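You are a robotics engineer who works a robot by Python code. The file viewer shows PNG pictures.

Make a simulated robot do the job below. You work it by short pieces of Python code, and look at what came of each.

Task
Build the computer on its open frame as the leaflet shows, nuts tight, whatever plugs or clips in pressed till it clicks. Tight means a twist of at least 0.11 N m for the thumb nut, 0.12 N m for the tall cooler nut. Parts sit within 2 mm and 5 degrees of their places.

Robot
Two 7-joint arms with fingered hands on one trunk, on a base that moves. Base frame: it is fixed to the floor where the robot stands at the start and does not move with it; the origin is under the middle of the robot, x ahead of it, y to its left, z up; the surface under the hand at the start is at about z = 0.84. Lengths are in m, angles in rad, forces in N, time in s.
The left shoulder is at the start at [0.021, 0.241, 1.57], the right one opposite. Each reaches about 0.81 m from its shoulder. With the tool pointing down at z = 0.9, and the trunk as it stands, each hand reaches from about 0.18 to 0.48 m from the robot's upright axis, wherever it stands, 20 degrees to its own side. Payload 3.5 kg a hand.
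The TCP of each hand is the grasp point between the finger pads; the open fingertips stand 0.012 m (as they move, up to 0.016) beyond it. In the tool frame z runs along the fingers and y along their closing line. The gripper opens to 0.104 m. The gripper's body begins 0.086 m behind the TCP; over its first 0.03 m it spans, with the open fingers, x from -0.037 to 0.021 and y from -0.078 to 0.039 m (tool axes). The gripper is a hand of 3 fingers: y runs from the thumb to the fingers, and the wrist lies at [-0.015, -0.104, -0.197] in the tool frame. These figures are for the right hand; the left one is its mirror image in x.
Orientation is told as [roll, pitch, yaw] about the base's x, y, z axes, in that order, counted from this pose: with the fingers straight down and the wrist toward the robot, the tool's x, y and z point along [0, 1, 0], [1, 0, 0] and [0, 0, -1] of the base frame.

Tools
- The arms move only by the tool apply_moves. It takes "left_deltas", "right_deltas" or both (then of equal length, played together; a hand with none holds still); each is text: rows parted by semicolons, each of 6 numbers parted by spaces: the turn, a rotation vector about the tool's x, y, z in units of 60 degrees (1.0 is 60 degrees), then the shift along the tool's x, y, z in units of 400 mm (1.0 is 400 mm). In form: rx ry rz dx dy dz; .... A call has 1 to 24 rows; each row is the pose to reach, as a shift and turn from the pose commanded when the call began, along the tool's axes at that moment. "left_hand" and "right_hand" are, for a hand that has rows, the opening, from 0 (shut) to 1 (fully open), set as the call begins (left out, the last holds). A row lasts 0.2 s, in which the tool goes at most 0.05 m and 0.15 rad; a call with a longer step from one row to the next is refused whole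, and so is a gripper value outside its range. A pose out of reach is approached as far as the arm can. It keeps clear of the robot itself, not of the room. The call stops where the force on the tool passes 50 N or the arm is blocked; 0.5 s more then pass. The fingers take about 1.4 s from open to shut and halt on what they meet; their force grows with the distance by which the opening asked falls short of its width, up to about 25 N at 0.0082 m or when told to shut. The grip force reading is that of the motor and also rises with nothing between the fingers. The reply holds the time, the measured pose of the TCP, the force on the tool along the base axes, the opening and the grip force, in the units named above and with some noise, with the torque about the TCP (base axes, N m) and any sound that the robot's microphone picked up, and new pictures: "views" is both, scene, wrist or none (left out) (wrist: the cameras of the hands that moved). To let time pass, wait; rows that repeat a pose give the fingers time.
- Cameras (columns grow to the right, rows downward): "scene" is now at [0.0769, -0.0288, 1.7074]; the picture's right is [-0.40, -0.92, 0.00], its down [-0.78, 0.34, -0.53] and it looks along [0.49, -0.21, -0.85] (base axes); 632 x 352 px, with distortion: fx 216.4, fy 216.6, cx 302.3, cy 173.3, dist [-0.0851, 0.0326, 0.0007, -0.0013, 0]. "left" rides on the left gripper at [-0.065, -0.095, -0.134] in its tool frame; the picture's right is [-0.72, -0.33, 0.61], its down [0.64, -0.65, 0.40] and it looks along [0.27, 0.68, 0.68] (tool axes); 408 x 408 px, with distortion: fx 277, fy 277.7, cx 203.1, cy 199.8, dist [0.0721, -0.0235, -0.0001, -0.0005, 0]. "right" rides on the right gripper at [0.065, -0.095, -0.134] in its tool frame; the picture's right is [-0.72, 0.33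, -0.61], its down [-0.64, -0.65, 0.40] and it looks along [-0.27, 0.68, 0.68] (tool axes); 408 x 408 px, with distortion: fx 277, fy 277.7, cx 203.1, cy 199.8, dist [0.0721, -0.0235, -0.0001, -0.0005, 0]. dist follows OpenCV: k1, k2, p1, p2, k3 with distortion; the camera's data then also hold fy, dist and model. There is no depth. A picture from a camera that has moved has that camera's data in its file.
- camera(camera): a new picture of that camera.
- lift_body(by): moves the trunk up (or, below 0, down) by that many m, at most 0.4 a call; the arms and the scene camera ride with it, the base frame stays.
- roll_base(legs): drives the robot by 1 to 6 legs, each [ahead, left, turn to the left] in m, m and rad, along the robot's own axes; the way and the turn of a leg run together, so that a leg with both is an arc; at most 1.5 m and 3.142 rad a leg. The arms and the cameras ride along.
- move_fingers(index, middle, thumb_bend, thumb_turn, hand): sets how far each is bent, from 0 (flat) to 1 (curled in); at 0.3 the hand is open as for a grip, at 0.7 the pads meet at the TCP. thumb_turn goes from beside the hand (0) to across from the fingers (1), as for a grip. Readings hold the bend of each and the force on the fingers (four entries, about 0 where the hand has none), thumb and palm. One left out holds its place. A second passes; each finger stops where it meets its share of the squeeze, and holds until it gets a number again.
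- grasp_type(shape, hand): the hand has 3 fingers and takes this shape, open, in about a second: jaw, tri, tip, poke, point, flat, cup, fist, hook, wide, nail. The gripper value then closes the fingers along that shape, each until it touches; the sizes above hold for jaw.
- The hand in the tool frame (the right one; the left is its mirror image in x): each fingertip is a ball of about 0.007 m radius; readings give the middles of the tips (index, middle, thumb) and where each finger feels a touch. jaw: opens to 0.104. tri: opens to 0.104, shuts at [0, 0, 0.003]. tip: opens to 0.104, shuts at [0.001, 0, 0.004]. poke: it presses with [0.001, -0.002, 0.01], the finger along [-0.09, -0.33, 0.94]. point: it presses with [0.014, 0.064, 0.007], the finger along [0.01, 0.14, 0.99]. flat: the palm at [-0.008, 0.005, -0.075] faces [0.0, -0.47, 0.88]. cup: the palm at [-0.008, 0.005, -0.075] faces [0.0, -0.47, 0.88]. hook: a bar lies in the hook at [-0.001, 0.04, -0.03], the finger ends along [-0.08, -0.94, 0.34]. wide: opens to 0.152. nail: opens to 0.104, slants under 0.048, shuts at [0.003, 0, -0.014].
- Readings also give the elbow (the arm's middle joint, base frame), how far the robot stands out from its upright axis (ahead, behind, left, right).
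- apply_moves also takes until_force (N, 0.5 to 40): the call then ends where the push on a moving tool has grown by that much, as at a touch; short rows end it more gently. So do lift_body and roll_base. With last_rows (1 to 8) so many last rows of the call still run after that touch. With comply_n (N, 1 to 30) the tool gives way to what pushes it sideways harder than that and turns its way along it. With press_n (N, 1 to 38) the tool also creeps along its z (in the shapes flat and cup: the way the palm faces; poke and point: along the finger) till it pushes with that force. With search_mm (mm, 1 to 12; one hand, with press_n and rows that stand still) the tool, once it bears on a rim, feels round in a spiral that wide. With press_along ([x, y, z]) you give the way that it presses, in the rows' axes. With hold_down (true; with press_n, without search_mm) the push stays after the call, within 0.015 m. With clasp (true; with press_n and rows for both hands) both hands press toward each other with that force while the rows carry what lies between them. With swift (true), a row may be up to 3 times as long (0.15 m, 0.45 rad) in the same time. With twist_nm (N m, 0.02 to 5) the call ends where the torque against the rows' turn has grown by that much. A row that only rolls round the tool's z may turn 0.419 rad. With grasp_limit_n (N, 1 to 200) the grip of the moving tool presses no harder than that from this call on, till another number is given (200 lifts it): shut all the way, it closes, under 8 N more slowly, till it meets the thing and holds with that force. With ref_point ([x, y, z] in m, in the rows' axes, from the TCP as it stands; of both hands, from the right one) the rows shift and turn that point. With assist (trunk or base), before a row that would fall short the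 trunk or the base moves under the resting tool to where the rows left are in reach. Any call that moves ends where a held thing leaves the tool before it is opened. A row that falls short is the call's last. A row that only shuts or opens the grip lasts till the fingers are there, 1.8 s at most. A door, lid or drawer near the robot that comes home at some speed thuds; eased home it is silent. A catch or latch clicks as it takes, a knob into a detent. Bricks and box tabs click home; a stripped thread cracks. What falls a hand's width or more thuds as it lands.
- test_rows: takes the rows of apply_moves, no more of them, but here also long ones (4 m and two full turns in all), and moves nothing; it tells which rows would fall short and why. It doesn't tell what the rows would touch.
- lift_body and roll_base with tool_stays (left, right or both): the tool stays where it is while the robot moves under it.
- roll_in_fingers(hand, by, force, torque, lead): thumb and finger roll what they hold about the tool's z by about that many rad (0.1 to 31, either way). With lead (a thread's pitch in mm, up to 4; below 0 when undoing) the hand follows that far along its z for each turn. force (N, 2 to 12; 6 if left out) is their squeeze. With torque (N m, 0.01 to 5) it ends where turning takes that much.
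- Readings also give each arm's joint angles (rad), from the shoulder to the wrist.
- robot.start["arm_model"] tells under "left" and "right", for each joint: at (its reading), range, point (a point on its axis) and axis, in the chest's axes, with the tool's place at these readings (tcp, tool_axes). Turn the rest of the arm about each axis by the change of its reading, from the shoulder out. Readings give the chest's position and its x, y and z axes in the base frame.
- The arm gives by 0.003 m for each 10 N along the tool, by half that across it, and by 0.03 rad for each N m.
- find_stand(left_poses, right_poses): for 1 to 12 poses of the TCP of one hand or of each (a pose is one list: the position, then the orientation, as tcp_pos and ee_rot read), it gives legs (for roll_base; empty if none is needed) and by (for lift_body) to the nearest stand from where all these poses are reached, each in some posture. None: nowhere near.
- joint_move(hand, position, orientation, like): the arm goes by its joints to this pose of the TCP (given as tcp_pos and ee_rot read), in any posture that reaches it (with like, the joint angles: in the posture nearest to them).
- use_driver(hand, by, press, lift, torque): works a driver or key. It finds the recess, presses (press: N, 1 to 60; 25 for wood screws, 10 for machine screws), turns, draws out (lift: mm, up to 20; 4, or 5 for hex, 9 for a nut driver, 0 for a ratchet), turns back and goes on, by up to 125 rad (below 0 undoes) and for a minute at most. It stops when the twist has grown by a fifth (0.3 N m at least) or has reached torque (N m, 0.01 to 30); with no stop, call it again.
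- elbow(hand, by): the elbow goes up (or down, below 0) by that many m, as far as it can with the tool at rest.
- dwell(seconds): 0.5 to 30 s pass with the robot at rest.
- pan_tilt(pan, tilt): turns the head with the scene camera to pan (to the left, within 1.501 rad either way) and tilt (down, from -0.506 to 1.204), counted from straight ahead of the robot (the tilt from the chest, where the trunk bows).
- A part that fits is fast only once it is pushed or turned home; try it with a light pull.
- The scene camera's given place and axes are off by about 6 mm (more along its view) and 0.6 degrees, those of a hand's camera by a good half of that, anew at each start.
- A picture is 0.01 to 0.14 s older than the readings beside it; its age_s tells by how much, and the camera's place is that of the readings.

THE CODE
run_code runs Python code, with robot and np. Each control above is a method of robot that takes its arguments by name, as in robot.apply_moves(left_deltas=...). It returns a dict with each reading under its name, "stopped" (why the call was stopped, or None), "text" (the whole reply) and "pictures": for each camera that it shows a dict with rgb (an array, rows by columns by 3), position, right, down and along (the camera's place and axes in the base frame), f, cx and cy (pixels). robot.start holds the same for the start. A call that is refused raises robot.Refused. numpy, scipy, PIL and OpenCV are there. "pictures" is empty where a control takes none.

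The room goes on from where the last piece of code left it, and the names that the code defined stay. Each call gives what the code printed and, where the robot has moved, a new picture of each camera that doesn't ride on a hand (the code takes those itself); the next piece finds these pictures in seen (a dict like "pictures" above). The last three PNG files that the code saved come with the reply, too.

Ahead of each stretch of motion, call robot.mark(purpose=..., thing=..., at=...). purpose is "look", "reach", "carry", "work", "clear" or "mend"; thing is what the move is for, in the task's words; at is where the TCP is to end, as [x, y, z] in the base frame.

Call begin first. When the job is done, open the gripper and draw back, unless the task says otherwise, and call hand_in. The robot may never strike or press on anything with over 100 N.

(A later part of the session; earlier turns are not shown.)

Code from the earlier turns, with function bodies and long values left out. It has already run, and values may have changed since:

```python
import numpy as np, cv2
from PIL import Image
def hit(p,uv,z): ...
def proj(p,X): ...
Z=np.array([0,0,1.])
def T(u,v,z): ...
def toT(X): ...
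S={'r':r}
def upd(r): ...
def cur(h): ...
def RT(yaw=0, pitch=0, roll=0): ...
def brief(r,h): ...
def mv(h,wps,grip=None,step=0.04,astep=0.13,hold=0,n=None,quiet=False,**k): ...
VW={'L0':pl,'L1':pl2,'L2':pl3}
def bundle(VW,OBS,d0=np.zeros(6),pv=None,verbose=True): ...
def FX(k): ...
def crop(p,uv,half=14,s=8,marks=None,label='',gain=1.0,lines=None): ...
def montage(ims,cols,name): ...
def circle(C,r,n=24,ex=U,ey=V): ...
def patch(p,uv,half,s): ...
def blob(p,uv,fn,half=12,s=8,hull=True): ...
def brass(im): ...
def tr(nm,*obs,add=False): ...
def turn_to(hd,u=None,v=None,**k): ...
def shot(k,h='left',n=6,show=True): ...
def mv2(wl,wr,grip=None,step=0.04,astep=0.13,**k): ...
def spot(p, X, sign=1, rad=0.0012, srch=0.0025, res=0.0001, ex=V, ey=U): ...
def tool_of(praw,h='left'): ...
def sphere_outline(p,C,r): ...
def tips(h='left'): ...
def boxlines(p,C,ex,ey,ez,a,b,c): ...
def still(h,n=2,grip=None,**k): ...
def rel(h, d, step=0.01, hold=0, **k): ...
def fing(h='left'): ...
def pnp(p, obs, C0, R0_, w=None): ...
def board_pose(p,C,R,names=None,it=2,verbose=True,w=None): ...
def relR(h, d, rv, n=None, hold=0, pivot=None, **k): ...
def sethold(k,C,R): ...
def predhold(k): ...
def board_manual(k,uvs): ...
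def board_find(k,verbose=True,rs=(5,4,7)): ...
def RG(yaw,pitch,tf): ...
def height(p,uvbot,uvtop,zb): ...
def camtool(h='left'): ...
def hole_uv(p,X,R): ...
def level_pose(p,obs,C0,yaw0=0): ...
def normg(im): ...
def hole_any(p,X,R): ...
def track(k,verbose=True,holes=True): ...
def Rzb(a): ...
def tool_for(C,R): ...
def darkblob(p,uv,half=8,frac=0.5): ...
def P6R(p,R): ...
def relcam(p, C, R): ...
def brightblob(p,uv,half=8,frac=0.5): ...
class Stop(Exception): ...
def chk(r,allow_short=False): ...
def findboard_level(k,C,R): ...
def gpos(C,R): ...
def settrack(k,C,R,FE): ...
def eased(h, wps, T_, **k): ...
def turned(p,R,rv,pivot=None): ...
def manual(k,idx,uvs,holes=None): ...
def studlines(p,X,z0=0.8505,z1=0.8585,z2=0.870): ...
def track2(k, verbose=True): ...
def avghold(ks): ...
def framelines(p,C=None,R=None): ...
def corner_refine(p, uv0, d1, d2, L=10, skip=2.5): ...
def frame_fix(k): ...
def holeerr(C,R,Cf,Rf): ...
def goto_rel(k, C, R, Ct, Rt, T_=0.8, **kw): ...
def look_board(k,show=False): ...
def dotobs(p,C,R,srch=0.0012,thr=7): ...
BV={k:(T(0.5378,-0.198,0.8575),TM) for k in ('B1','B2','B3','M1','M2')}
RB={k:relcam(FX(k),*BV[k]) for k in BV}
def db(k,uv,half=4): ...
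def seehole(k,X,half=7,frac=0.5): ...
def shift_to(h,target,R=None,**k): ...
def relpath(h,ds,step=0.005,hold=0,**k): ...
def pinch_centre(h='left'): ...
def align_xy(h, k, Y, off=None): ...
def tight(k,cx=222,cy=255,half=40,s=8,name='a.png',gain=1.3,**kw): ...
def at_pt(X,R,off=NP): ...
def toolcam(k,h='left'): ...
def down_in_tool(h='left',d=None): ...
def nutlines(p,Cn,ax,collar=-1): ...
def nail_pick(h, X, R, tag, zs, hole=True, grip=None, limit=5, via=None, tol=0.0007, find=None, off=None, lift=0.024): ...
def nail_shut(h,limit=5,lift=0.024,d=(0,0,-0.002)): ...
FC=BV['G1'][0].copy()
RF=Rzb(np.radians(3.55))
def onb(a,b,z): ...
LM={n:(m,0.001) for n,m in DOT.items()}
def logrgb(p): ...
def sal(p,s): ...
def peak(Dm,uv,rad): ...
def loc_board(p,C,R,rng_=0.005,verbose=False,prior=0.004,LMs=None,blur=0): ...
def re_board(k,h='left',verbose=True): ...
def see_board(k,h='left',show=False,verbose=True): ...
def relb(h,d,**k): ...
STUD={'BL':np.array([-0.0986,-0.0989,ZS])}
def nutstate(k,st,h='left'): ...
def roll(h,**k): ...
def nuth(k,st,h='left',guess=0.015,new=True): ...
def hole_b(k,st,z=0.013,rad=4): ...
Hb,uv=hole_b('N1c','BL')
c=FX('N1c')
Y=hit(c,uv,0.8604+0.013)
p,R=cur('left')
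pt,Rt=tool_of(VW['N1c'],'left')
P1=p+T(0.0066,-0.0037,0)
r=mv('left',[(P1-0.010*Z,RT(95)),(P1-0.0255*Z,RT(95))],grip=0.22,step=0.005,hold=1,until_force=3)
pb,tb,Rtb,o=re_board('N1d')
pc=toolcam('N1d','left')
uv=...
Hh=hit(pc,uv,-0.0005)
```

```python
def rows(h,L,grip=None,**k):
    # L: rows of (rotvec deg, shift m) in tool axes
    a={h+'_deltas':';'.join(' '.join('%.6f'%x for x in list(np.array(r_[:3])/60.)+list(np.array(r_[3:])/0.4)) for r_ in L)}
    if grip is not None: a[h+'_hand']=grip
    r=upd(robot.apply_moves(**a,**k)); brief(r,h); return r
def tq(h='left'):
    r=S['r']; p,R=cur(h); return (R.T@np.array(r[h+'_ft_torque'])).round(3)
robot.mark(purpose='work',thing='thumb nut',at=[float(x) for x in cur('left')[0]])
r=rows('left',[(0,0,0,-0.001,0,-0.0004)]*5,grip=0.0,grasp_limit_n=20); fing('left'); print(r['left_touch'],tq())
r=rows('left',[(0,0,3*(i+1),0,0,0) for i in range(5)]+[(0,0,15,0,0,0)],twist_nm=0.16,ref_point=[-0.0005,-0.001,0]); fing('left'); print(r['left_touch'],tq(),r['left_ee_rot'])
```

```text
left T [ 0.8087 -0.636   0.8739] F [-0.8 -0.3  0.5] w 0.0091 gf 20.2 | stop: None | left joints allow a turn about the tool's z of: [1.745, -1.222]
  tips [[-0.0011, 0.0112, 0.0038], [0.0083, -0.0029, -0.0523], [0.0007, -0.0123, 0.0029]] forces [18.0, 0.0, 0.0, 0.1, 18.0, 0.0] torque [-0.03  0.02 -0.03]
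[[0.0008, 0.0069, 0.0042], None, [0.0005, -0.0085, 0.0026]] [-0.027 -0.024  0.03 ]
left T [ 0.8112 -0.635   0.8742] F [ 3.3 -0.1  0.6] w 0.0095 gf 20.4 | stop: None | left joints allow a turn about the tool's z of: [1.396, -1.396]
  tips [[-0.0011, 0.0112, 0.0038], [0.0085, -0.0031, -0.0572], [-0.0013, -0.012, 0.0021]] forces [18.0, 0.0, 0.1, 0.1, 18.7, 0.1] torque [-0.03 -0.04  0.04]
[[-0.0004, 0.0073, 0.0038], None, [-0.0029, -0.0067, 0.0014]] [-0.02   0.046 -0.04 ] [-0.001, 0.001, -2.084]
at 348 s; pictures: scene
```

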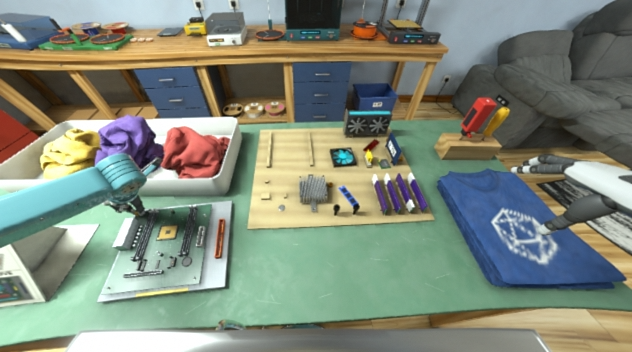

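```python
r=rows('left',[(0,0,3*(i+1),-0.001*min(1,(i+1)/3),0,0) for i in range(8)],twist_nm=0.13,ref_point=[-0.001,0.0,0]); fing('left'); print(r['left_touch'],tq(),r['left_ee_rot'])
shot('N1e',show=False); pc=toolcam('N1e','left'); montage([crop(pc,proj(pc,np.array([0,0,0.003])),40,8,gain=1.5)],1,'m.png')
```

```text
left T [ 0.8108 -0.6353  0.8743] F [ 1.8 -0.2  0.2] w 0.0094 gf 19.5 | stop: None | left joints allow a turn about the tool's z of: [1.047, -1.745]
  tips [[-0.0011, 0.0112, 0.0038], [0.0077, -0.0024, -0.0597], [-0.0013, -0.012, 0.0021]] forces [18.8, 0.0, 0.0, 0.1, 19.6, 0.0] torque [-0.05 -0.01  0.1 ]
[[-0.0007, 0.0068, 0.0038], None, [-0.0007, -0.0072, 0.0022]] [-0.038  0.034 -0.1  ] [0.002, 0.003, -2.498]
at 351 s; pictures: scene, m.png
```

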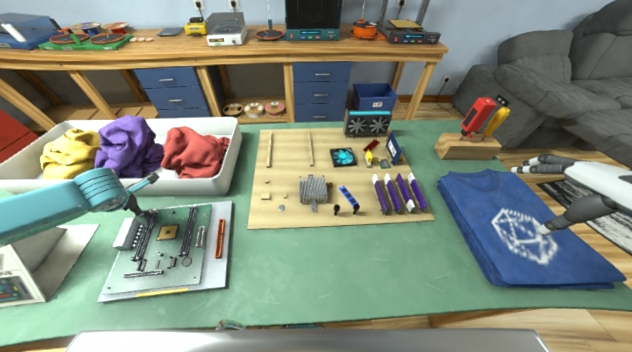

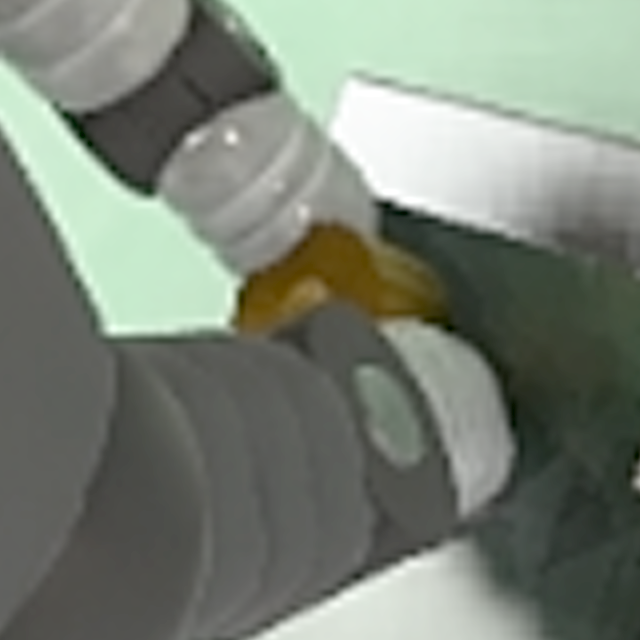

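```python
print(robot.camera(camera='left')['text'][:600])
def tqm(h='left',n=6):
    L=[];F=[]
    for i in range(n):
        r=upd(robot.apply_moves(**{h+'_deltas':'0 0 0 0 0 0'})); L.append(tq(h)); F.append(cur(h)[1].T@np.array(r[h+'_wrist_force']))
    L=np.array(L); print('torque tool',L.mean(0).round(3),'sd',L.std(0).round(3),'F tool',np.mean(F,0).round(1),'t',r['time']); return L.mean(0)
tqm(); fing('left')
```

```text
taken
torque tool [-0.001  0.016 -0.098] sd [0.021 0.023 0.025] F tool [ 1.9 -1.3 -0.1] t 353.2
  tips [[-0.0011, 0.0112, 0.0038], [0.0077, -0.0024, -0.0597], [-0.0017, -0.0121, 0.0038]] forces [18.2, 0.0, 0.0, 0.0, 19.0, 0.0] torque [-0.02 -0.01  0.08]
at 353 s; pictures: scene
```

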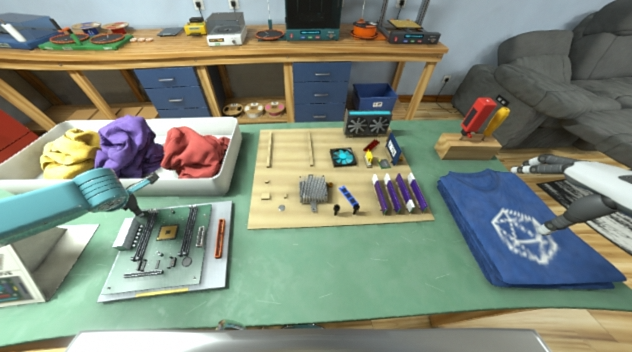

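```python
def stroke(h,back,fwd,nm=0.16,pv=(-0.001,0.0,0),g=0.2,lim=200,dstep=3):
    n=int(np.ceil(back/12))
    r=rows(h,[(0,0,0,0,0,0)]*2+[(0,0,-back*(i+1)/n,0,0,0) for i in range(n)],grip=g,ref_point=list(pv)); chk(r); fing(h); print(tq(h))
    return r
stroke('left',48,0)
shot('N1f',show=False); pc=toolcam('N1f','left'); uv=darkblob(pc,proj(pc,np.array([-0.001,-0.001,0])),4); Hh=hit(pc,uv,-0.0005); print(Hh*1e3)
montage([crop(pc,uv,30,10,gain=1.5,lines=nutlines(pc,Hh+0.005*Z,-Z)[:2]+[sphere_outline(pc,np.array(t),0.007) for t in np.array(S['r']['left_fingertips'])[[0,2]]])],1,'m.png')
```

```text
left T [ 0.8096 -0.6342  0.8744] F [-0.3  0.8  0.3] w 0.0211 gf 0.0 | stop: None | left joints allow a turn about the tool's z of: [1.745, -1.047]
  tips [[-0.0008, 0.018, 0.0039], [0.0087, -0.0043, -0.0473], [-0.0004, -0.0183, 0.0028]] forces [0.0, 0.1, 0.0, 0.0, 0.1, 0.0] torque [-0.01  0.01 -0.03]
[-0.011 -0.009  0.03 ]
[-1.0992 -0.0891 -0.5   ]
at 356 s; pictures: scene, m.png
```

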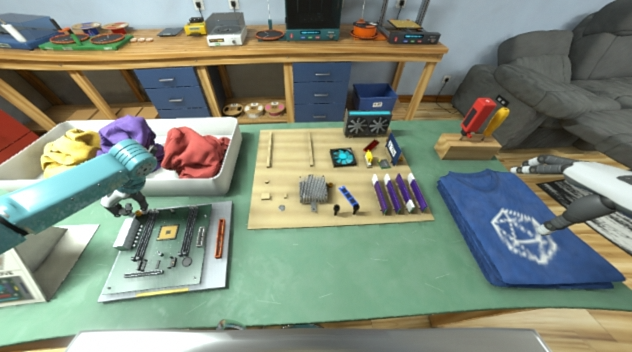

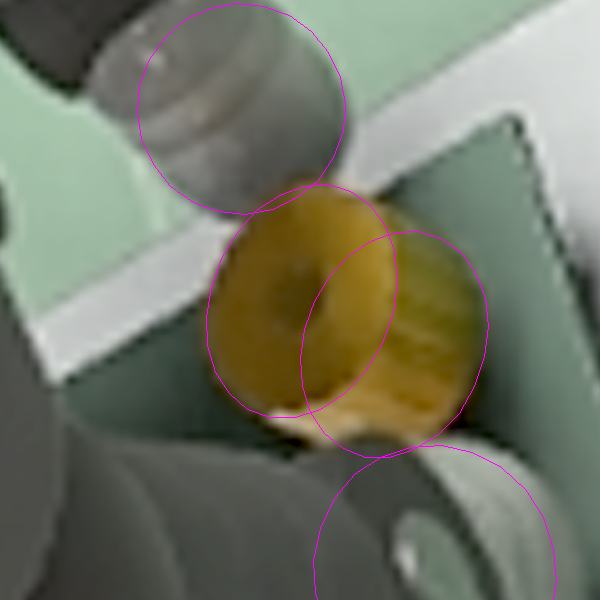

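```python
r=rows('left',[(0,0,0,0,0,0)]*4,grip=0.0,grasp_limit_n=200); fing('left'); print(r['left_touch'],tq())
r=rows('left',[(0,0,3*(i+1),0,0,0) for i in range(16)],twist_nm=0.17,ref_point=[-0.001,0.0,0]); fing('left'); print(r['left_touch'],tq(),r['left_ee_rot'])
tqm(n=4); fing('left')
```

```text
left T [ 0.8096 -0.6346  0.8744] F [ 0.2 -1.5  0.1] w 0.0075 gf 24.8 | stop: None | left joints allow a turn about the tool's z of: [1.745, -1.047]
  tips [[-0.001, 0.0114, 0.0039], [0.0096, -0.0025, -0.0538], [-0.0007, -0.011, 0.0028]] forces [24.2, 0.0, 0.0, 0.0, 22.8, 0.0] torque [-0.02 -0.02  0.  ]
[[-0.001, 0.0075, 0.0041], None, [0.0, -0.0062, 0.0024]] [-0.019  0.012 -0.   ]
left T [ 0.8063 -0.6341  0.8738] F [-5.6  1.5 -0.3] w 0.0007 gf 25.0 | stop: None | left joints allow a turn about the tool's z of: [1.047, -1.745]
  tips [[-0.0016, 0.005, 0.0033], [0.0091, -0.0032, -0.05], [-0.0045, -0.0032, 0.0026]] forces [0.0, 0.0, 0.0, 0.0, 0.1, 0.0] torque [0.02 0.04 0.03]
Traceback (most recent call last):
  File "code126", line 2, in <module>
    r=rows('left',[(0,0,3*(i+1),0,0,0) for i in range(16)],twist_nm=0.17,ref_point=[-0.001,0.0,0]); fing('left'); print(r['left_touch'],tq(),r['left_ee_rot'])
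                                                                                                                        ~^^^^^^^^^^^^^^
KeyError: 'left_touch'
at 362 s; pictures: scene
```

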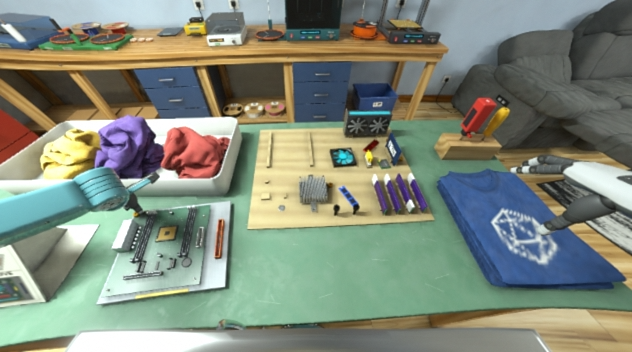

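```python
print(S['r']['text'][:900])
shot('N1g'); pb,tb,Rtb,o=re_board('N1g'); print(tb*1e3); print('tips',((np.array(S['r']['left_fingertips'])@Rtb.T+tb)*1e3).round(1)); print(toT(BV['N1g'][0]), np.degrees(np.arctan2(*toT(BV['N1g'][1][:,0])[[1,0]])))
```

```text
time: 362.3
left_tcp_pos: [0.5487, -0.8667, 0.8738]
left_ee_rot: [-0.004, 0.001, -2.506]
left_wrist_force: [-4.8, 3.3, -0.3]
left_ft_torque: [0.03, 0.03, 0.03]
left_gripper_width: 0.0007
left_finger_force: 25.0
left_shape: tip
left_bend: [0.71, 0.95, 0.73, 1.0]
left_finger forces: [0.0, 0.0, 0.0, 0.0, 0.1, 0.0]
left_fingertips: [[-0.0016, 0.005, 0.0033], [0.0091, -0.0032, -0.05], [-0.0045, -0.0032, 0.0026]]
left_joint angles: [0.764, 1.279, -1.11, 1.892, 0.543, -1.356, 1.812]
left_elbow: [0.8068, -1.0221, 1.1671]
right_tcp_pos: [0.9732, -0.0585, 1.0701]
right_ee_rot: [-0.002, -0.35, 2.759]
right_wrist_force: [-0.4, -0.8, 0.7]
right_ft_torque: [0.02, -0.01, 0.0]
right_gripper_width: 0.1036
right_finger_force: 0.1
right_shape: jaw
right_bend: [0.3, 0.3, 0.3, 0.97]
right_finger forces: [0.0, 0.0, 0.0, 0.0, 0.1, 0.0]
right_fingertips: [[0.0058, 0.0581, 0.0033], [-0.0106, 0.0592, 0.0039], [0.
[ -96.6169 -101.4687   12.6454]
tips [[-101.  -104.4    9.4]
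 [ -87.2 -104.7   62.6]
 [ -98.2  -96.2   10.1]]
[ 0.8966 -0.5274  0.8614] 3.5500000000000016
at 362 s; pictures: l.png
```

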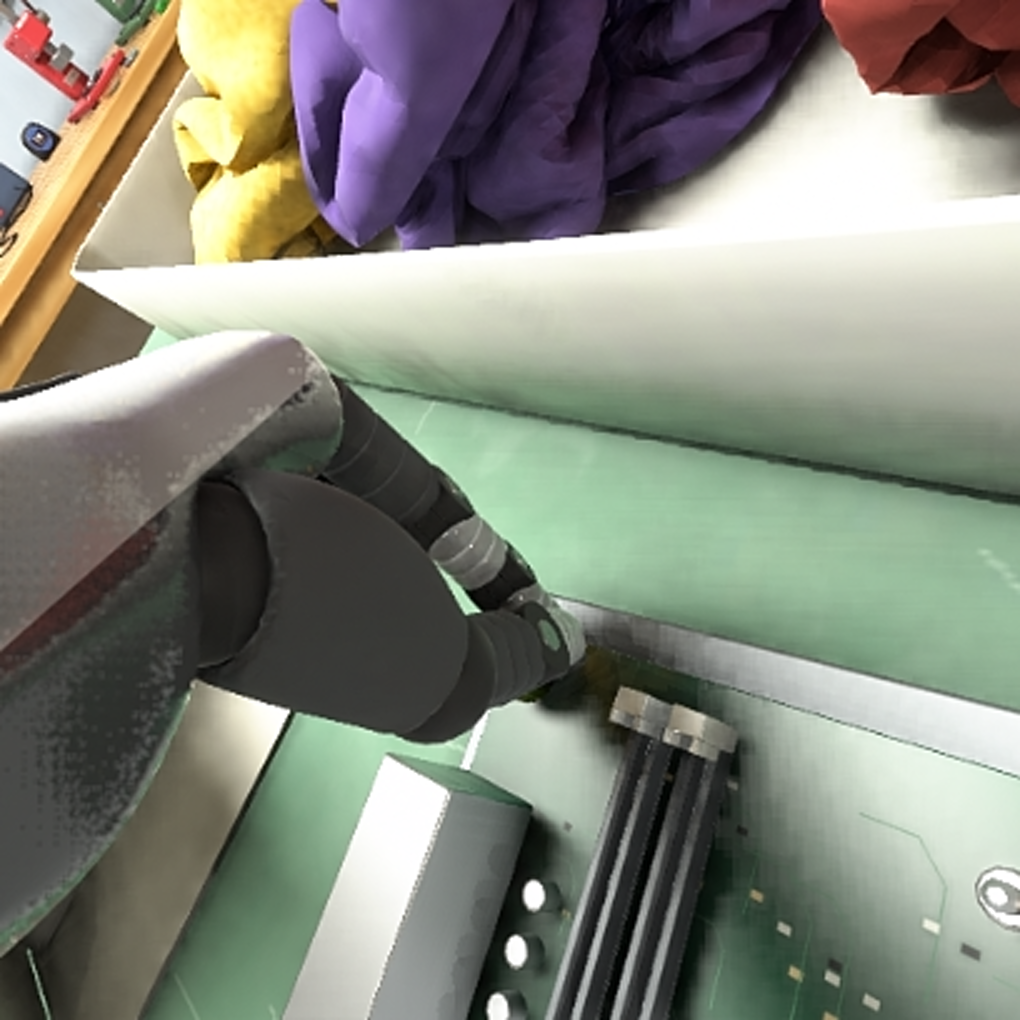

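```python
robot.mark(purpose='mend',thing='thumb nut',at=[float(x) for x in cur('left')[0]])
r=rows('left',[(0,0,0,-0.001,0,-0.0005),(0,0,0,-0.002,0,-0.001)]+[(0,0,0,-0.002,0,-0.001)]*2,grip=0.24); fing('left')
shot('N1h'); pb,tb,Rtb,o=re_board('N1h'); print(tb*1e3); print(toT(BV['N1h'][0]), np.degrees(np.arctan2(*toT(BV['N1h'][1][:,0])[[1,0]])))
```

```text
left T [ 0.8073 -0.6329  0.8757] F [-0.1 -0.3  0.9] w 0.0258 gf 0.0 | stop: None | left joints allow a turn about the tool's z of: [1.047, -1.92]
  tips [[-0.0007, 0.0186, 0.0043], [0.0098, -0.004, -0.0473], [0.0001, -0.0205, 0.0033]] forces [0.0, 0.0, 0.0, 0.0, 0.1, 0.0] torque [-0.02 -0.05  0.  ]
[ -95.569  -101.1345   14.1469]
[ 0.8966 -0.5274  0.8614] 3.5500000000000016
at 363 s; pictures: scene, l.png
```

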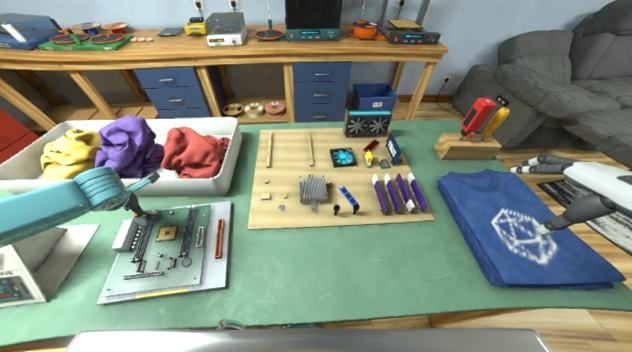

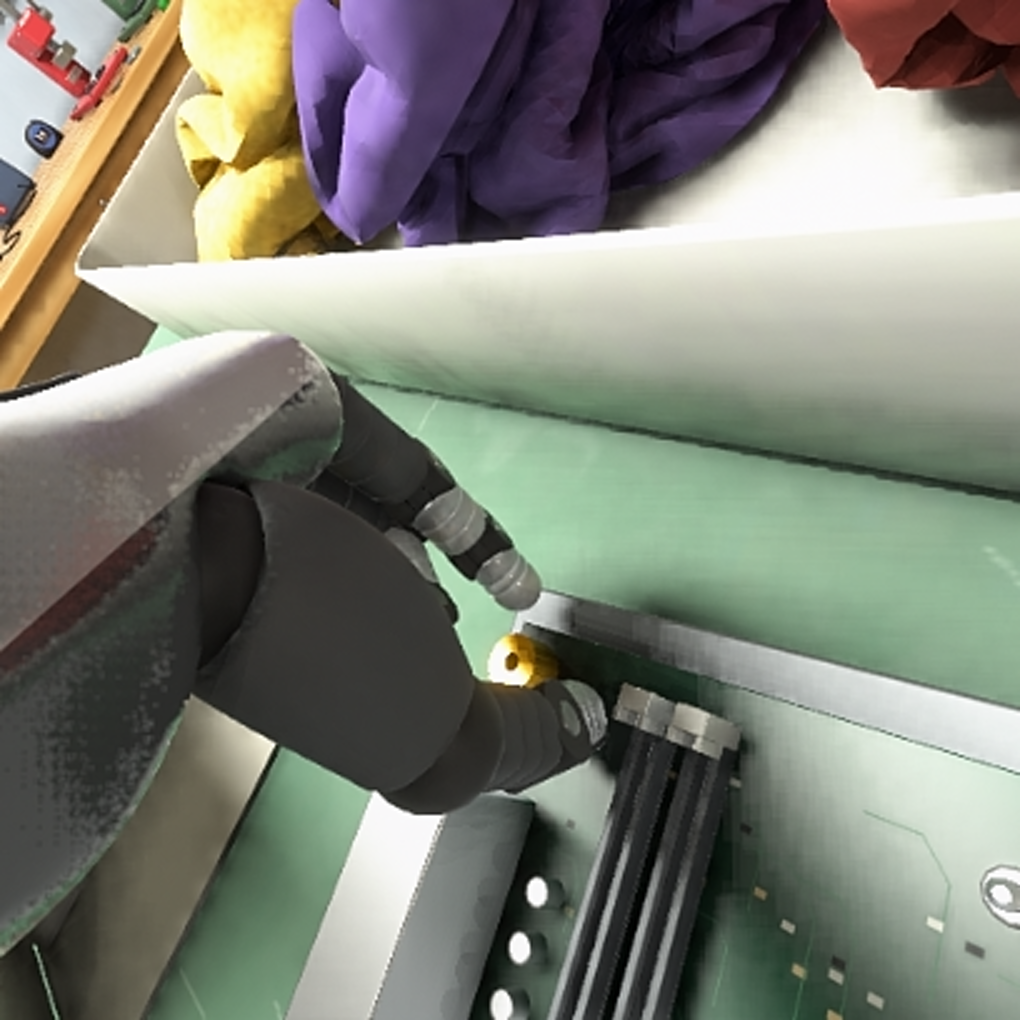

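```python
c=FX('N1h'); Y=hit(c,darkblob(c,(204.5,264.5),3),0.8604+0.013); print(toT(Y))
def setboard(C,R,keepz=True):
    global FC,RF
    ang=np.degrees(np.arctan2(*toT(R[:,0])[[1,0]])); RF=Rzb(ang); FC=C*[1,1,0]+FC[2]*Z; print('board now',toT(FC).round(4),'yaw %.2f'%ang)
best=[]
for ang in (2,3,4,5,6,7,8,9):
    R_=Rzb(ang); C_=Y-R_@np.array([-0.098,-0.098,0.013])
    C,R,o,e=loc_board(c,C_,R_,rng_=0.003); best.append((len(o),-e,ang,C,R)); print(ang,len(o),round(e,2),toT(C),np.degrees(np.arctan2(*toT(R[:,0])[[1,0]])).round(2))
print(list(LM))
```

```text
[ 0.8142 -0.6379  0.8734]
2 0 9 [ 0.6844 -0.5896  0.8604] 114.59
3 5 0.38 [ 0.7026 -0.717   0.863 ] 171.85
4 0 9 [ 0.8244 -0.7761  0.8604] -130.82
5 0 9 [ 0.936  -0.7041  0.8604] -73.52
6 0 9 [ 0.9357 -0.5712  0.8604] -16.23
7 0 9 [ 0.8237 -0.4996  0.8604] 41.07
8 0 9 [ 0.703  -0.5552  0.8604] 98.37
9 0 9 [ 0.6846 -0.6868  0.8604] 155.66
['p0', 'p1', 'p2', 'p3', 'p4', 'p5', 'p6', 'p7', 'p8', 'p9', 'p10', 'p11', 'p12', 'p13', 'p14', 'p15', 'p16', 'p17', 'p18', 'p19', 'p20', 'p21', 'p22', 'p23', 'p30', 'p31', 'p32', 'c0', 'c1', 'c2', 'c3', 'c4', 'c5']
at 363 s; pictures: none, as the robot has not moved
```

```python
def setboard(C,R):
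    global FC,RF
    ang=np.arctan2(*toT(R[:,0])[[1,0]]); RF=Rzb(ang); FC=C*[1,1,0]+FC[2]*Z; print('board now',toT(FC).round(4),'yaw %.2f'%np.degrees(ang))
def findboard(k,C0=None,pivot=None,angs=(-4,-2,0,2,4),rng=0.008):
    c=FX(k); a0=np.arctan2(*toT(RF[:,0])[[1,0]]); out=[]
    for da in angs:
        R_=Rzb(a0+np.radians(da))
        C_=FC if pivot is None else pivot[0]-R_@pivot[1]
        C,R,o,e=loc_board(c,C_,R_,rng_=rng); out.append((len(o),-e,da,C,R)); print(da,len(o),round(e,2),toT(C),np.degrees(np.arctan2(*toT(R[:,0])[[1,0]])).round(2))
    return max(out,key=lambda t:t[:2])
b=findboard('N1h',pivot=(Y,np.array([-0.098,-0.098,0.013])),rng=0.003)
```

```text
-4 0 9 [ 0.913  -0.5407  0.8604] -0.45
-2 3 0.45 [ 0.9065 -0.5364  0.8594] 1.25
0 6 0.2 [ 0.9048 -0.5323  0.8589] 4.68
2 7 0.22 [ 0.9048 -0.5324  0.8588] 4.69
4 6 0.36 [ 0.9037 -0.5301  0.8611] 6.08
at 363 s; pictures: none, as the robot has not moved
```

```python
setboard(b[3],b[4])
p,R=cur('left'); NB_=Y*[1,1,0]
robot.mark(purpose='mend',thing='thumb nut',at=[float(x) for x in NB_+0.875*Z])
chk(mv('left',[(p+0.02*Z,R),(NB_+0.902*Z,RT(104))],step=0.015))
r=upd(robot.grasp_type(shape='tri',hand='left')); fing('left')
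r=chk(mv('left',[(NB_+0.895*Z,RT(104))],grip=0.24,step=0.0015,hold=2)); fing('left')
shot('N1i'); pb,tb,Rtb,o=re_board('N1i'); print(tb*1e3); print('tips',((np.array(S['r']['left_fingertips'])@Rtb.T+tb)*1e3).round(1)); print(hole_b('N1i','BL')[0]*1e3)
```

```text
board now [ 0.9048 -0.5324  0.8614] yaw 4.69
left T [ 0.8135 -0.6396  0.9016] F [ 0.4  0.9 -0.8] w 0.0259 gf 0.1 | stop: None | left joints allow a turn about the tool's z of: [1.745, -0.873]
   err mm [-0.8 -1.7 -0.4] deg 0.48
  tips [[-0.0071, 0.0569, 0.0034], [0.009, 0.0532, 0.0037], [0.0003, -0.0589, 0.0013]] forces [0.1, 0.1, 0.0, 0.0, 0.0, 0.1] torque [ 0.02  0.01 -0.03]
left T [ 0.8146 -0.6395  0.8973] F [ 0.   0.2 -0.4] w 0.0255 gf 0.0 | stop: None | left joints allow a turn about the tool's z of: [1.92, -0.873]
   err mm [ 0.4 -1.7  2.3] deg 0.25
  tips [[-0.0076, 0.0153, 0.0029], [0.0086, 0.0181, 0.0028], [-0.0011, -0.015, 0.0018]] forces [0.0, 0.1, 0.1, 0.1, 0.1, 0.0] torque [0.02 0.02 0.01]
board: shift [-1.7 -1.6 -3. ] turn [ 2.19 -0.3   0.57] n 9/11 rms 0.42
[-97.8676 -97.4354  37.2595]
tips [[-103.1 -113.8   35.1]
 [ -86.6 -114.1   35. ]
 [-101.3  -82.9   34.9]]
[-97.1553 -98.6847  13.    ]
at 368 s; pictures: scene, l.png
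```

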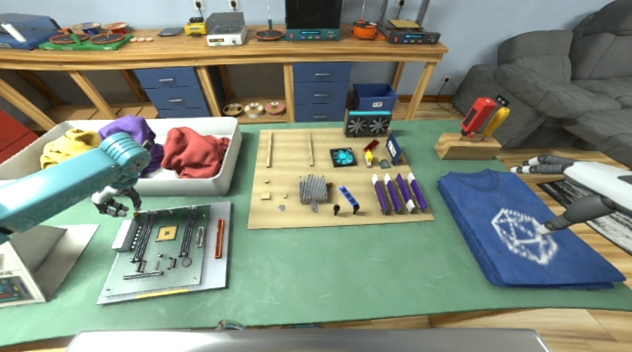

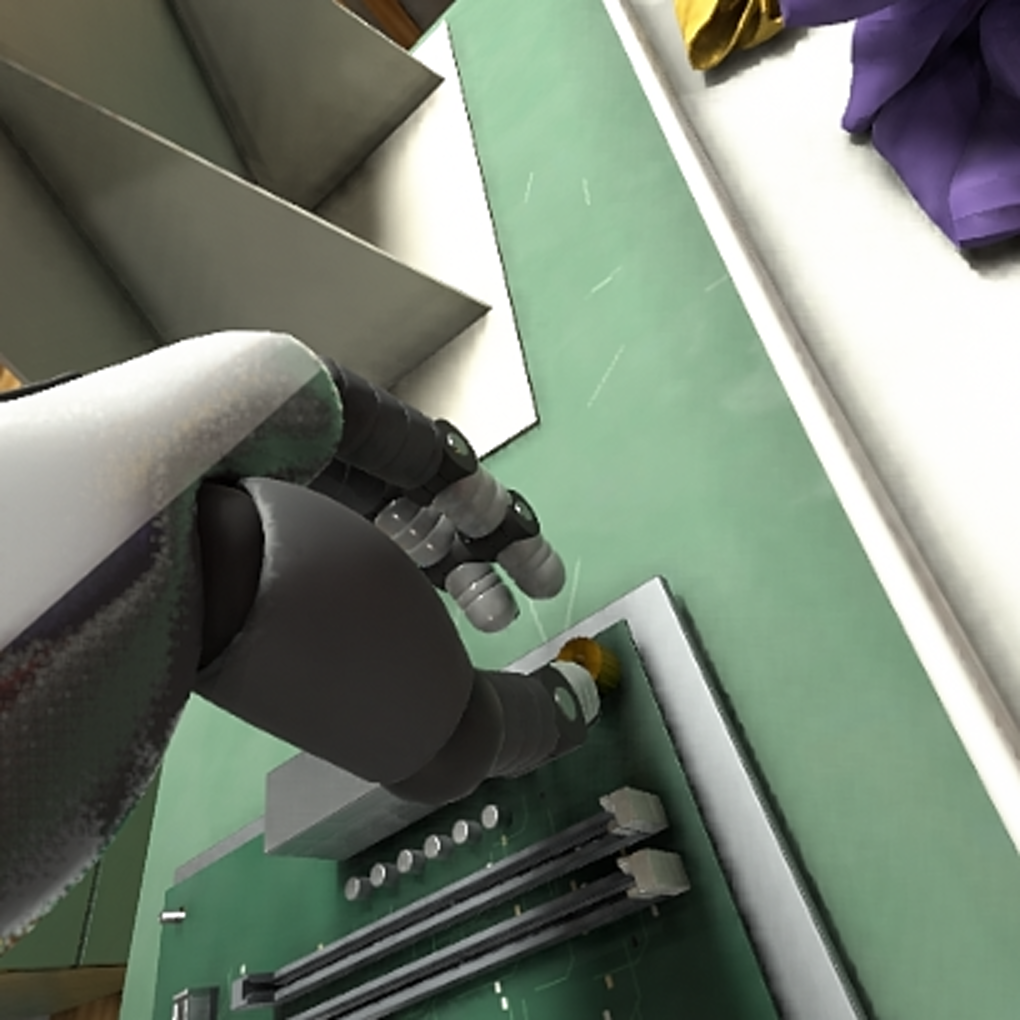

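```python
p,R=cur('left')
r=mv('left',[(p*[1,1,0]+0.8745*Z,RT(104))],grip=0.28,step=0.005,hold=1,until_force=3); fing('left'); print(r.get('left_touch'))
def nutview(k,h='left',zt=-0.0005,g=(0,0.001)):
    shot(k,h,show=False); pc=toolcam(k,h); uv=darkblob(pc,proj(pc,np.array([g[0],g[1],zt])),5); Hh=hit(pc,uv,zt); print('nut in tool',(Hh*1e3).round(1))
    montage([crop(pc,uv,36,9,gain=1.5,lines=nutlines(pc,Hh+0.005*Z,-Z)[:2]+[sphere_outline(pc,np.array(t),0.007) for t in np.array(S['r'][h+'_fingertips'])])],1,'m.png'); return Hh
Hh=nutview('N1j')
```

```text
left T [ 0.8147 -0.6374  0.8746] F [0.2 0.2 0. ] w 0.0283 gf 0.1 | stop: stopped in row 6 (left hand): the force on the tool changed by as much as was asked; the commanded pose now lies on the row's line, as far along as the tool got | left joints allow a turn about the tool's z of: [1.745, -0.873] / stopped in row 6 (left hand): the force on the tool changed by as much as was asked; the commanded pose now lies on the row's line, as far along as the tool got
   err mm [0.1 2.2 0.1] deg 0.14
  tips [[-0.0082, 0.021, 0.0027], [0.0095, 0.0226, 0.0044], [-0.0002, -0.0222, 0.0024]] forces [0.1, 0.0, 0.1, 0.0, 0.4, 0.2] torque [ 0.01  0.03 -0.01]
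[None, None, [-0.0036, -0.0262, 0.0124]]
nut in tool [-0.8 -1.3 -0.5]
at 370 s; pictures: scene, m.png
```

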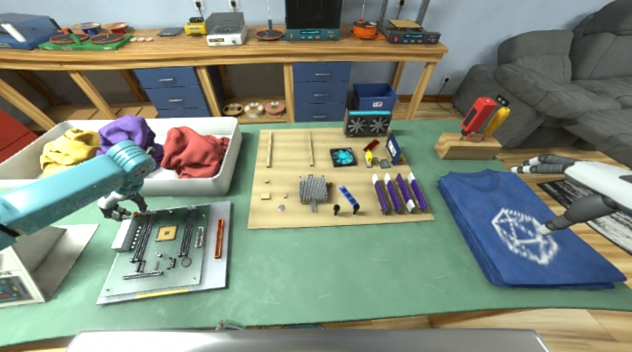

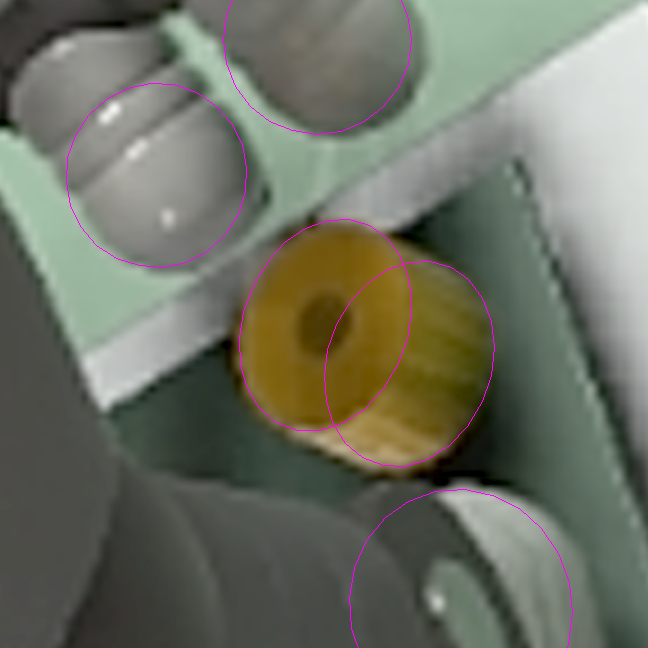

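```python
robot.mark(purpose='work',thing='thumb nut',at=[float(x) for x in cur('left')[0]])
r=rows('left',[(0,0,0,-0.0005,-0.002,-0.0004)]*5,grip=0.0,grasp_limit_n=20); fing('left'); print(r.get('left_touch'),tq())
Hh=nutview('N1k')
t_=np.array(r['left_fingertips']); print(t_)
```

```text
left T [ 0.8135 -0.6386  0.8757] F [-0.4 -0.  -0.3] w 0.0056 gf 13.9 | stop: None | left joints allow a turn about the tool's z of: [1.745, -0.873]
  tips [[-0.0093, 0.0078, 0.0043], [0.0095, 0.0101, 0.0042], [0.0007, -0.0108, 0.0035]] forces [4.9, 5.3, 0.1, 0.1, 10.3, 0.0] torque [-0.02 -0.03 -0.02]
[[-0.0046, 0.0036, 0.0038], [0.0066, 0.0057, 0.0045], [0.0005, -0.0066, 0.0029]] [-0.028  0.023  0.02 ]
nut in tool [-2.4  2.1 -0.5]
[[-0.0093  0.0078  0.0043]
 [ 0.0095  0.0101  0.0042]
 [ 0.0007 -0.0108  0.0035]]
at 371 s; pictures: scene, m.png
```

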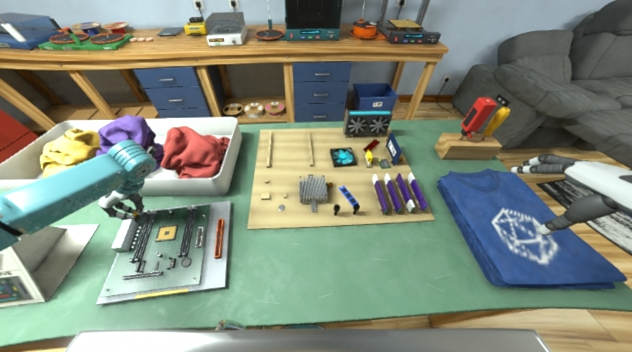

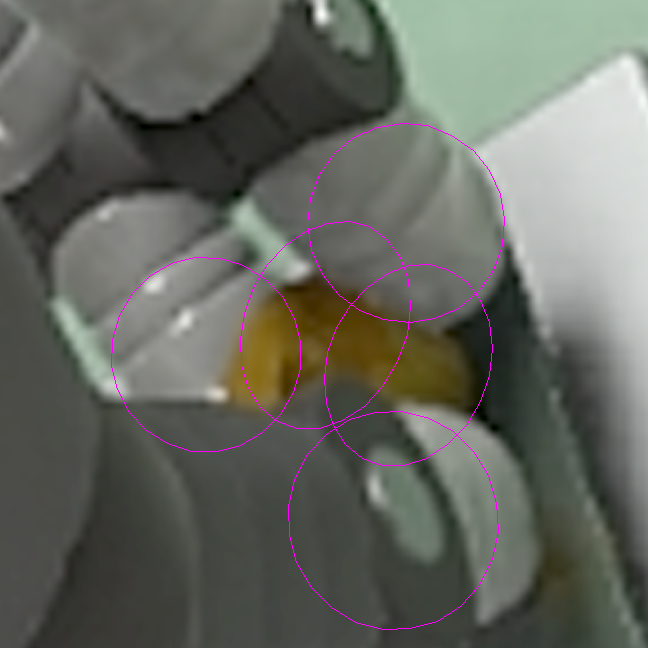

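```python
def twist(h,tot,pv,stepdeg=12,goal=0.16,rate=3,nm=0.12):
    done=0
    while done<tot-1e-6:
        d=min(stepdeg,tot-done); n=int(np.ceil(d/rate))
        r=rows(h,[(0,0,d*(i+1)/n,0,0,0) for i in range(n)],twist_nm=nm,ref_point=list(pv)); done+=d
        t=tq(h); F=cur(h)[1].T@np.array(r[h+'_wrist_force']); print('   deg',done,'tq',t,'F',F.round(1),r[h+'_finger forces'],r[h+'_fingertips'])
        if r['stopped'] or -t[2]>goal or r[h+'_gripper_width']<0.002: break
    return r
twist('left',36,(0.0015,0.0005,0))
```

```text
left T [ 0.813  -0.6358  0.8745] F [ 1.4 -1.6 -0.4] w 0.0042 gf 20.1 | stop: None | left joints allow a turn about the tool's z of: [1.571, -1.222]
   deg 12 tq [-0.015 -0.016 -0.06 ] F [1.4 1.7 0.4] [12.1, 15.9, 0.0, 0.1, 19.3, 0.0] [[-0.0093, 0.0096, 0.004], [0.0082, 0.0088, 0.005], [-0.0029, -0.0097, 0.0036]]
left T [ 0.8155 -0.6369  0.8746] F [ 1.  -0.5  0. ] w 0.0033 gf 20.0 | stop: None | left joints allow a turn about the tool's z of: [1.396, -1.396]
   deg 24 tq [-0.036 -0.003 -0.09 ] F [1.1 0.3 0. ] [13.3, 19.5, 0.0, 0.0, 20.2, 0.1] [[-0.0093, 0.0096, 0.004], [0.0084, 0.0067, 0.0036], [-0.0041, -0.0101, 0.0031]]
left T [ 0.8143 -0.6352  0.8735] F [ 1.9  0.  -0.1] w 0.004 gf 20.0 | stop: None | left joints allow a turn about the tool's z of: [1.222, -1.571]
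   deg 36 tq [-0.027 -0.016 -0.08 ] F [ 1.7 -0.7  0.1] [9.9, 17.2, 0.1, 0.0, 17.6, 0.0] [[-0.0108, 0.0068, 0.0034], [0.0107, 0.0062, 0.0027], [-0.0059, -0.0072, 0.0024]]
at 375 s; pictures: scene
```

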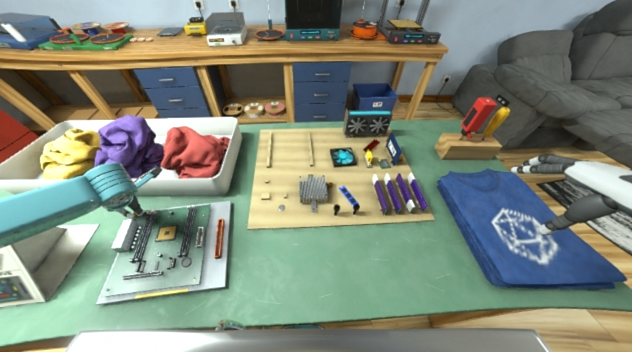

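```python
robot.mark(purpose='mend',thing='thumb nut',at=[float(x) for x in cur('left')[0]])
print(S['r']['left_bend'])
r=rows('left',[(0,0,0,0,0,-0.0005)]*2+[(0,0,-12*(i+1),0,0,-0.001) for i in range(3)],grip=0.26); fing('left'); print(r['left_bend'])
r=upd(robot.move_fingers(hand='left',middle=0.35)); fing('left'); print(r['left_bend'],r['left_shape'])
Hh=nutview('N1l')
```

```text
[0.7, 0.7, 0.68, 0.99]
left T [ 0.8143 -0.6349  0.8768] F [ 0.3 -1.6  1.5] w 0.0269 gf 0.1 | stop: None | left joints allow a turn about the tool's z of: [1.92, -0.873]
  tips [[-0.0094, 0.0193, 0.0035], [0.0093, 0.0216, 0.0038], [-0.0001, -0.0215, 0.0037]] forces [0.0, 0.0, 0.1, 0.0, 1.5, 0.0] torque [ 0.03  0.01 -0.01]
[0.6, 0.6, 0.6, 1.0]
  tips [[-0.0094, 0.0193, 0.0035], [0.0104, 0.0528, 0.0046], [-0.0001, -0.0215, 0.0037]] forces [0.0, 0.1, 0.1, 0.1, 1.3, 0.2] torque [0.03 0.03 0.  ]
[0.6, 0.35, 0.61, 1.0] fingers
nut in tool [-2.   0.6 -0.5]
at 379 s; pictures: scene, m.png
```

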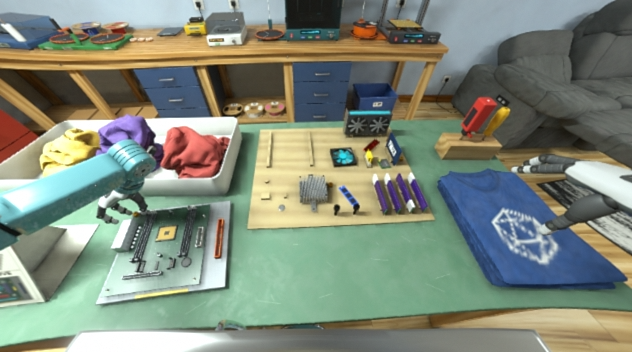

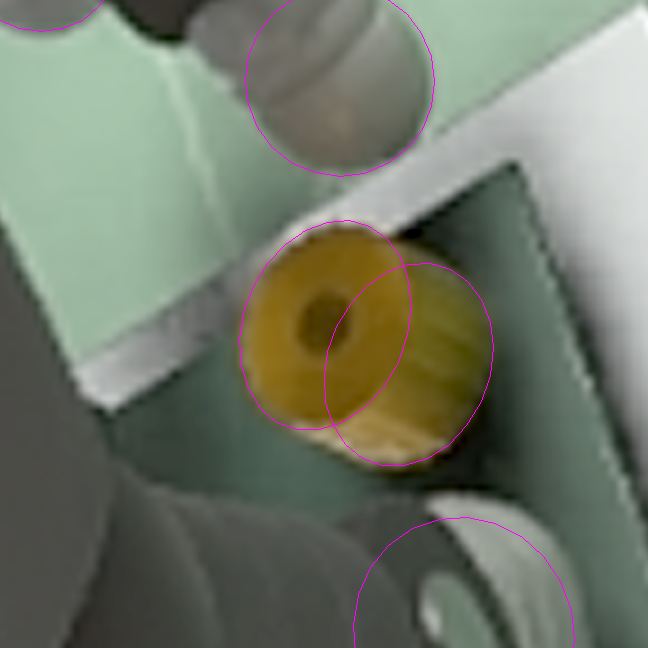

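```python
r=rows('left',[(0,0,0,0.0033,0.0015,0.001)]*2,grasp_limit_n=18); fing('left')
Hh=nutview('N1m',zt=0.0005,g=(-0.005,0))
```

```text
left T [ 0.8176 -0.6369  0.8751] F [ 0.1  0.7 -1.3] w 0.028 gf 0.3 | stop: None | left joints allow a turn about the tool's z of: [1.745, -0.873]
  tips [[-0.0094, 0.0193, 0.0035], [0.0104, 0.0528, 0.0046], [-0.0001, -0.0215, 0.0037]] forces [0.0, 0.0, 0.1, 0.0, 0.2, 0.0] torque [ 0.03 -0.05  0.02]
nut in tool [-4.5 -0.1  0.5]
at 380 s; pictures: scene, m.png
```

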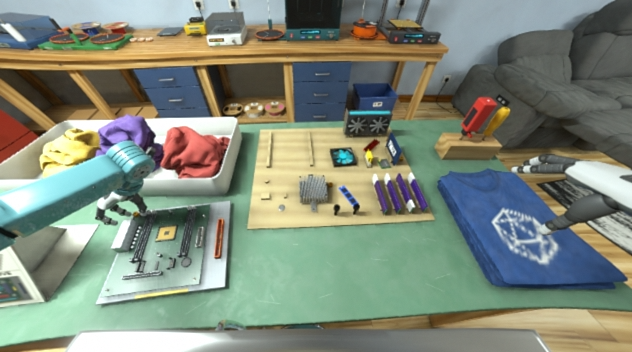

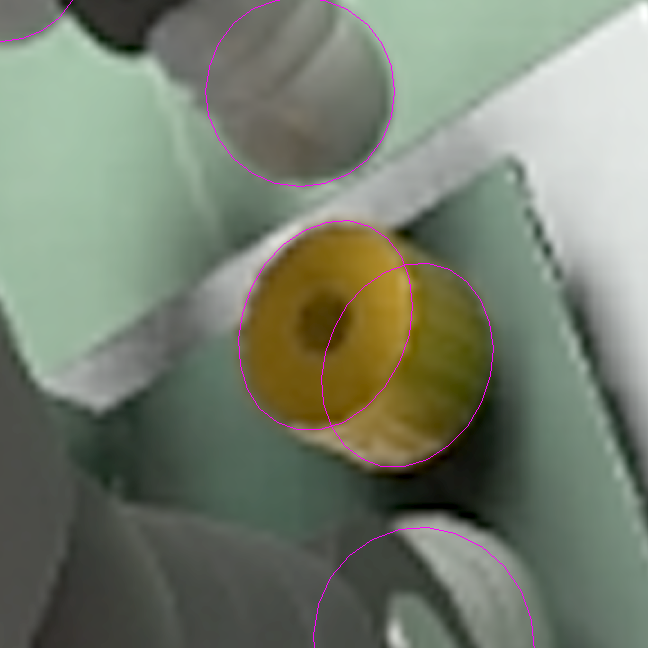

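```python
robot.mark(purpose='work',thing='thumb nut',at=[float(x) for x in cur('left')[0]])
r=upd(robot.move_fingers(hand='left',index=0.8,thumb_bend=0.8)); brief(r,'left'); fing('left'); print(r['left_bend'],r.get('left_touch'),tq())
```

```text
left T [ 0.8172 -0.6337  0.8753] F [0.2 4.  0.5] w 0.0093 gf 10.5 | stop: None | 
  tips [[-0.008, 0.0146, 0.0024], [0.0104, 0.0528, 0.0046], [-0.0012, -0.0087, 0.0016]] forces [8.6, 0.0, 0.1, 0.0, 12.6, 0.0] torque [ 0.04 -0.03  0.01]
[0.67, 0.35, 0.68, 1.0] [[-0.0071, 0.01, 0.0022], None, [-0.0016, -0.0036, 0.0016]] [ 0.034  0.037 -0.01 ]
at 380 s; pictures: scene
```

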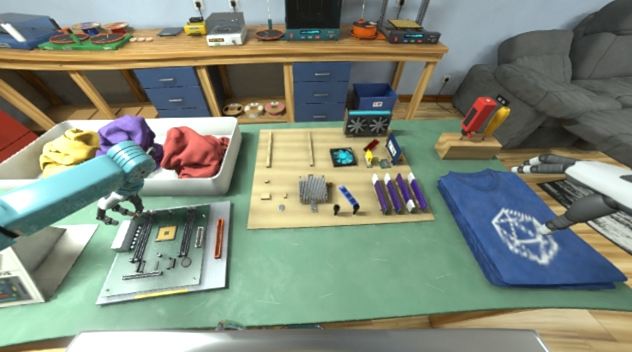

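```python
twist('left',24,(-0.0045,0.003,0))
print(S['r']['left_bend'],S['r'].get('left_touch'))
```

```text
left T [ 0.8169 -0.6341  0.8761] F [-1.7  4.4 -0.4] w 0.0094 gf 11.3 | stop: None | left joints allow a turn about the tool's z of: [1.571, -1.047]
   deg 12 tq [ 0.04   0.061 -0.01 ] F [-1.5 -4.5  0.4] [9.3, 0.0, 0.0, 0.0, 13.7, 0.1] [[-0.007, 0.0146, 0.0026], [0.0104, 0.0528, 0.0046], [-0.0016, -0.0099, 0.0029]]
left T [ 0.8178 -0.6364  0.8754] F [ 0.5  6.1 -0.6] w 0.009 gf 10.3 | stop: None | left joints allow a turn about the tool's z of: [1.396, -1.396]
   deg 24 tq [ 0.022 -0.001 -0.   ] F [-0.6 -6.1  0.6] [8.4, 0.1, 0.1, 0.0, 13.6, 0.0] [[-0.007, 0.0146, 0.0026], [0.0104, 0.0528, 0.0046], [-0.0016, -0.0099, 0.0029]]
[0.67, 0.35, 0.68, 1.0] [[-0.0045, 0.0099, 0.0023], None, [-0.0028, -0.0053, 0.0033]]
at 383 s; pictures: scene
```

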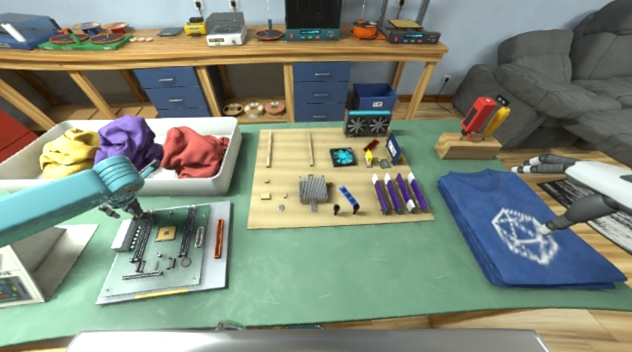

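```python
ims=[]
for k,g in (('N1d',(-0.001,-0.001)),('N1f',(-0.001,0)),('N1j',(-0.001,-0.001)),('N1l',(-0.002,0.0006)),('N1m',(-0.0045,0))):
    pc=toolcam(k,'left'); uv=darkblob(pc,proj(pc,np.array([g[0],g[1],0])),4)
    I=crop(pc,uv+[3,2],18,11,label=k); a=np.array(I).astype(float); gch=a[...,0]
    hp=gch-cv2.GaussianBlur(gch,(0,0),14); ims.append(Image.fromarray(np.clip(128+hp[...,None]*6*np.ones(3),0,255).astype(np.uint8)))
shot('N1n',show=False); pc=toolcam('N1n','left'); ims.append(crop(pc,proj(pc,np.array([-0.004,0.003,0.003])),36,5.5,gain=1.4))
montage(ims,3,'m.png')
```

```text
at 383 s; pictures: m.png
```

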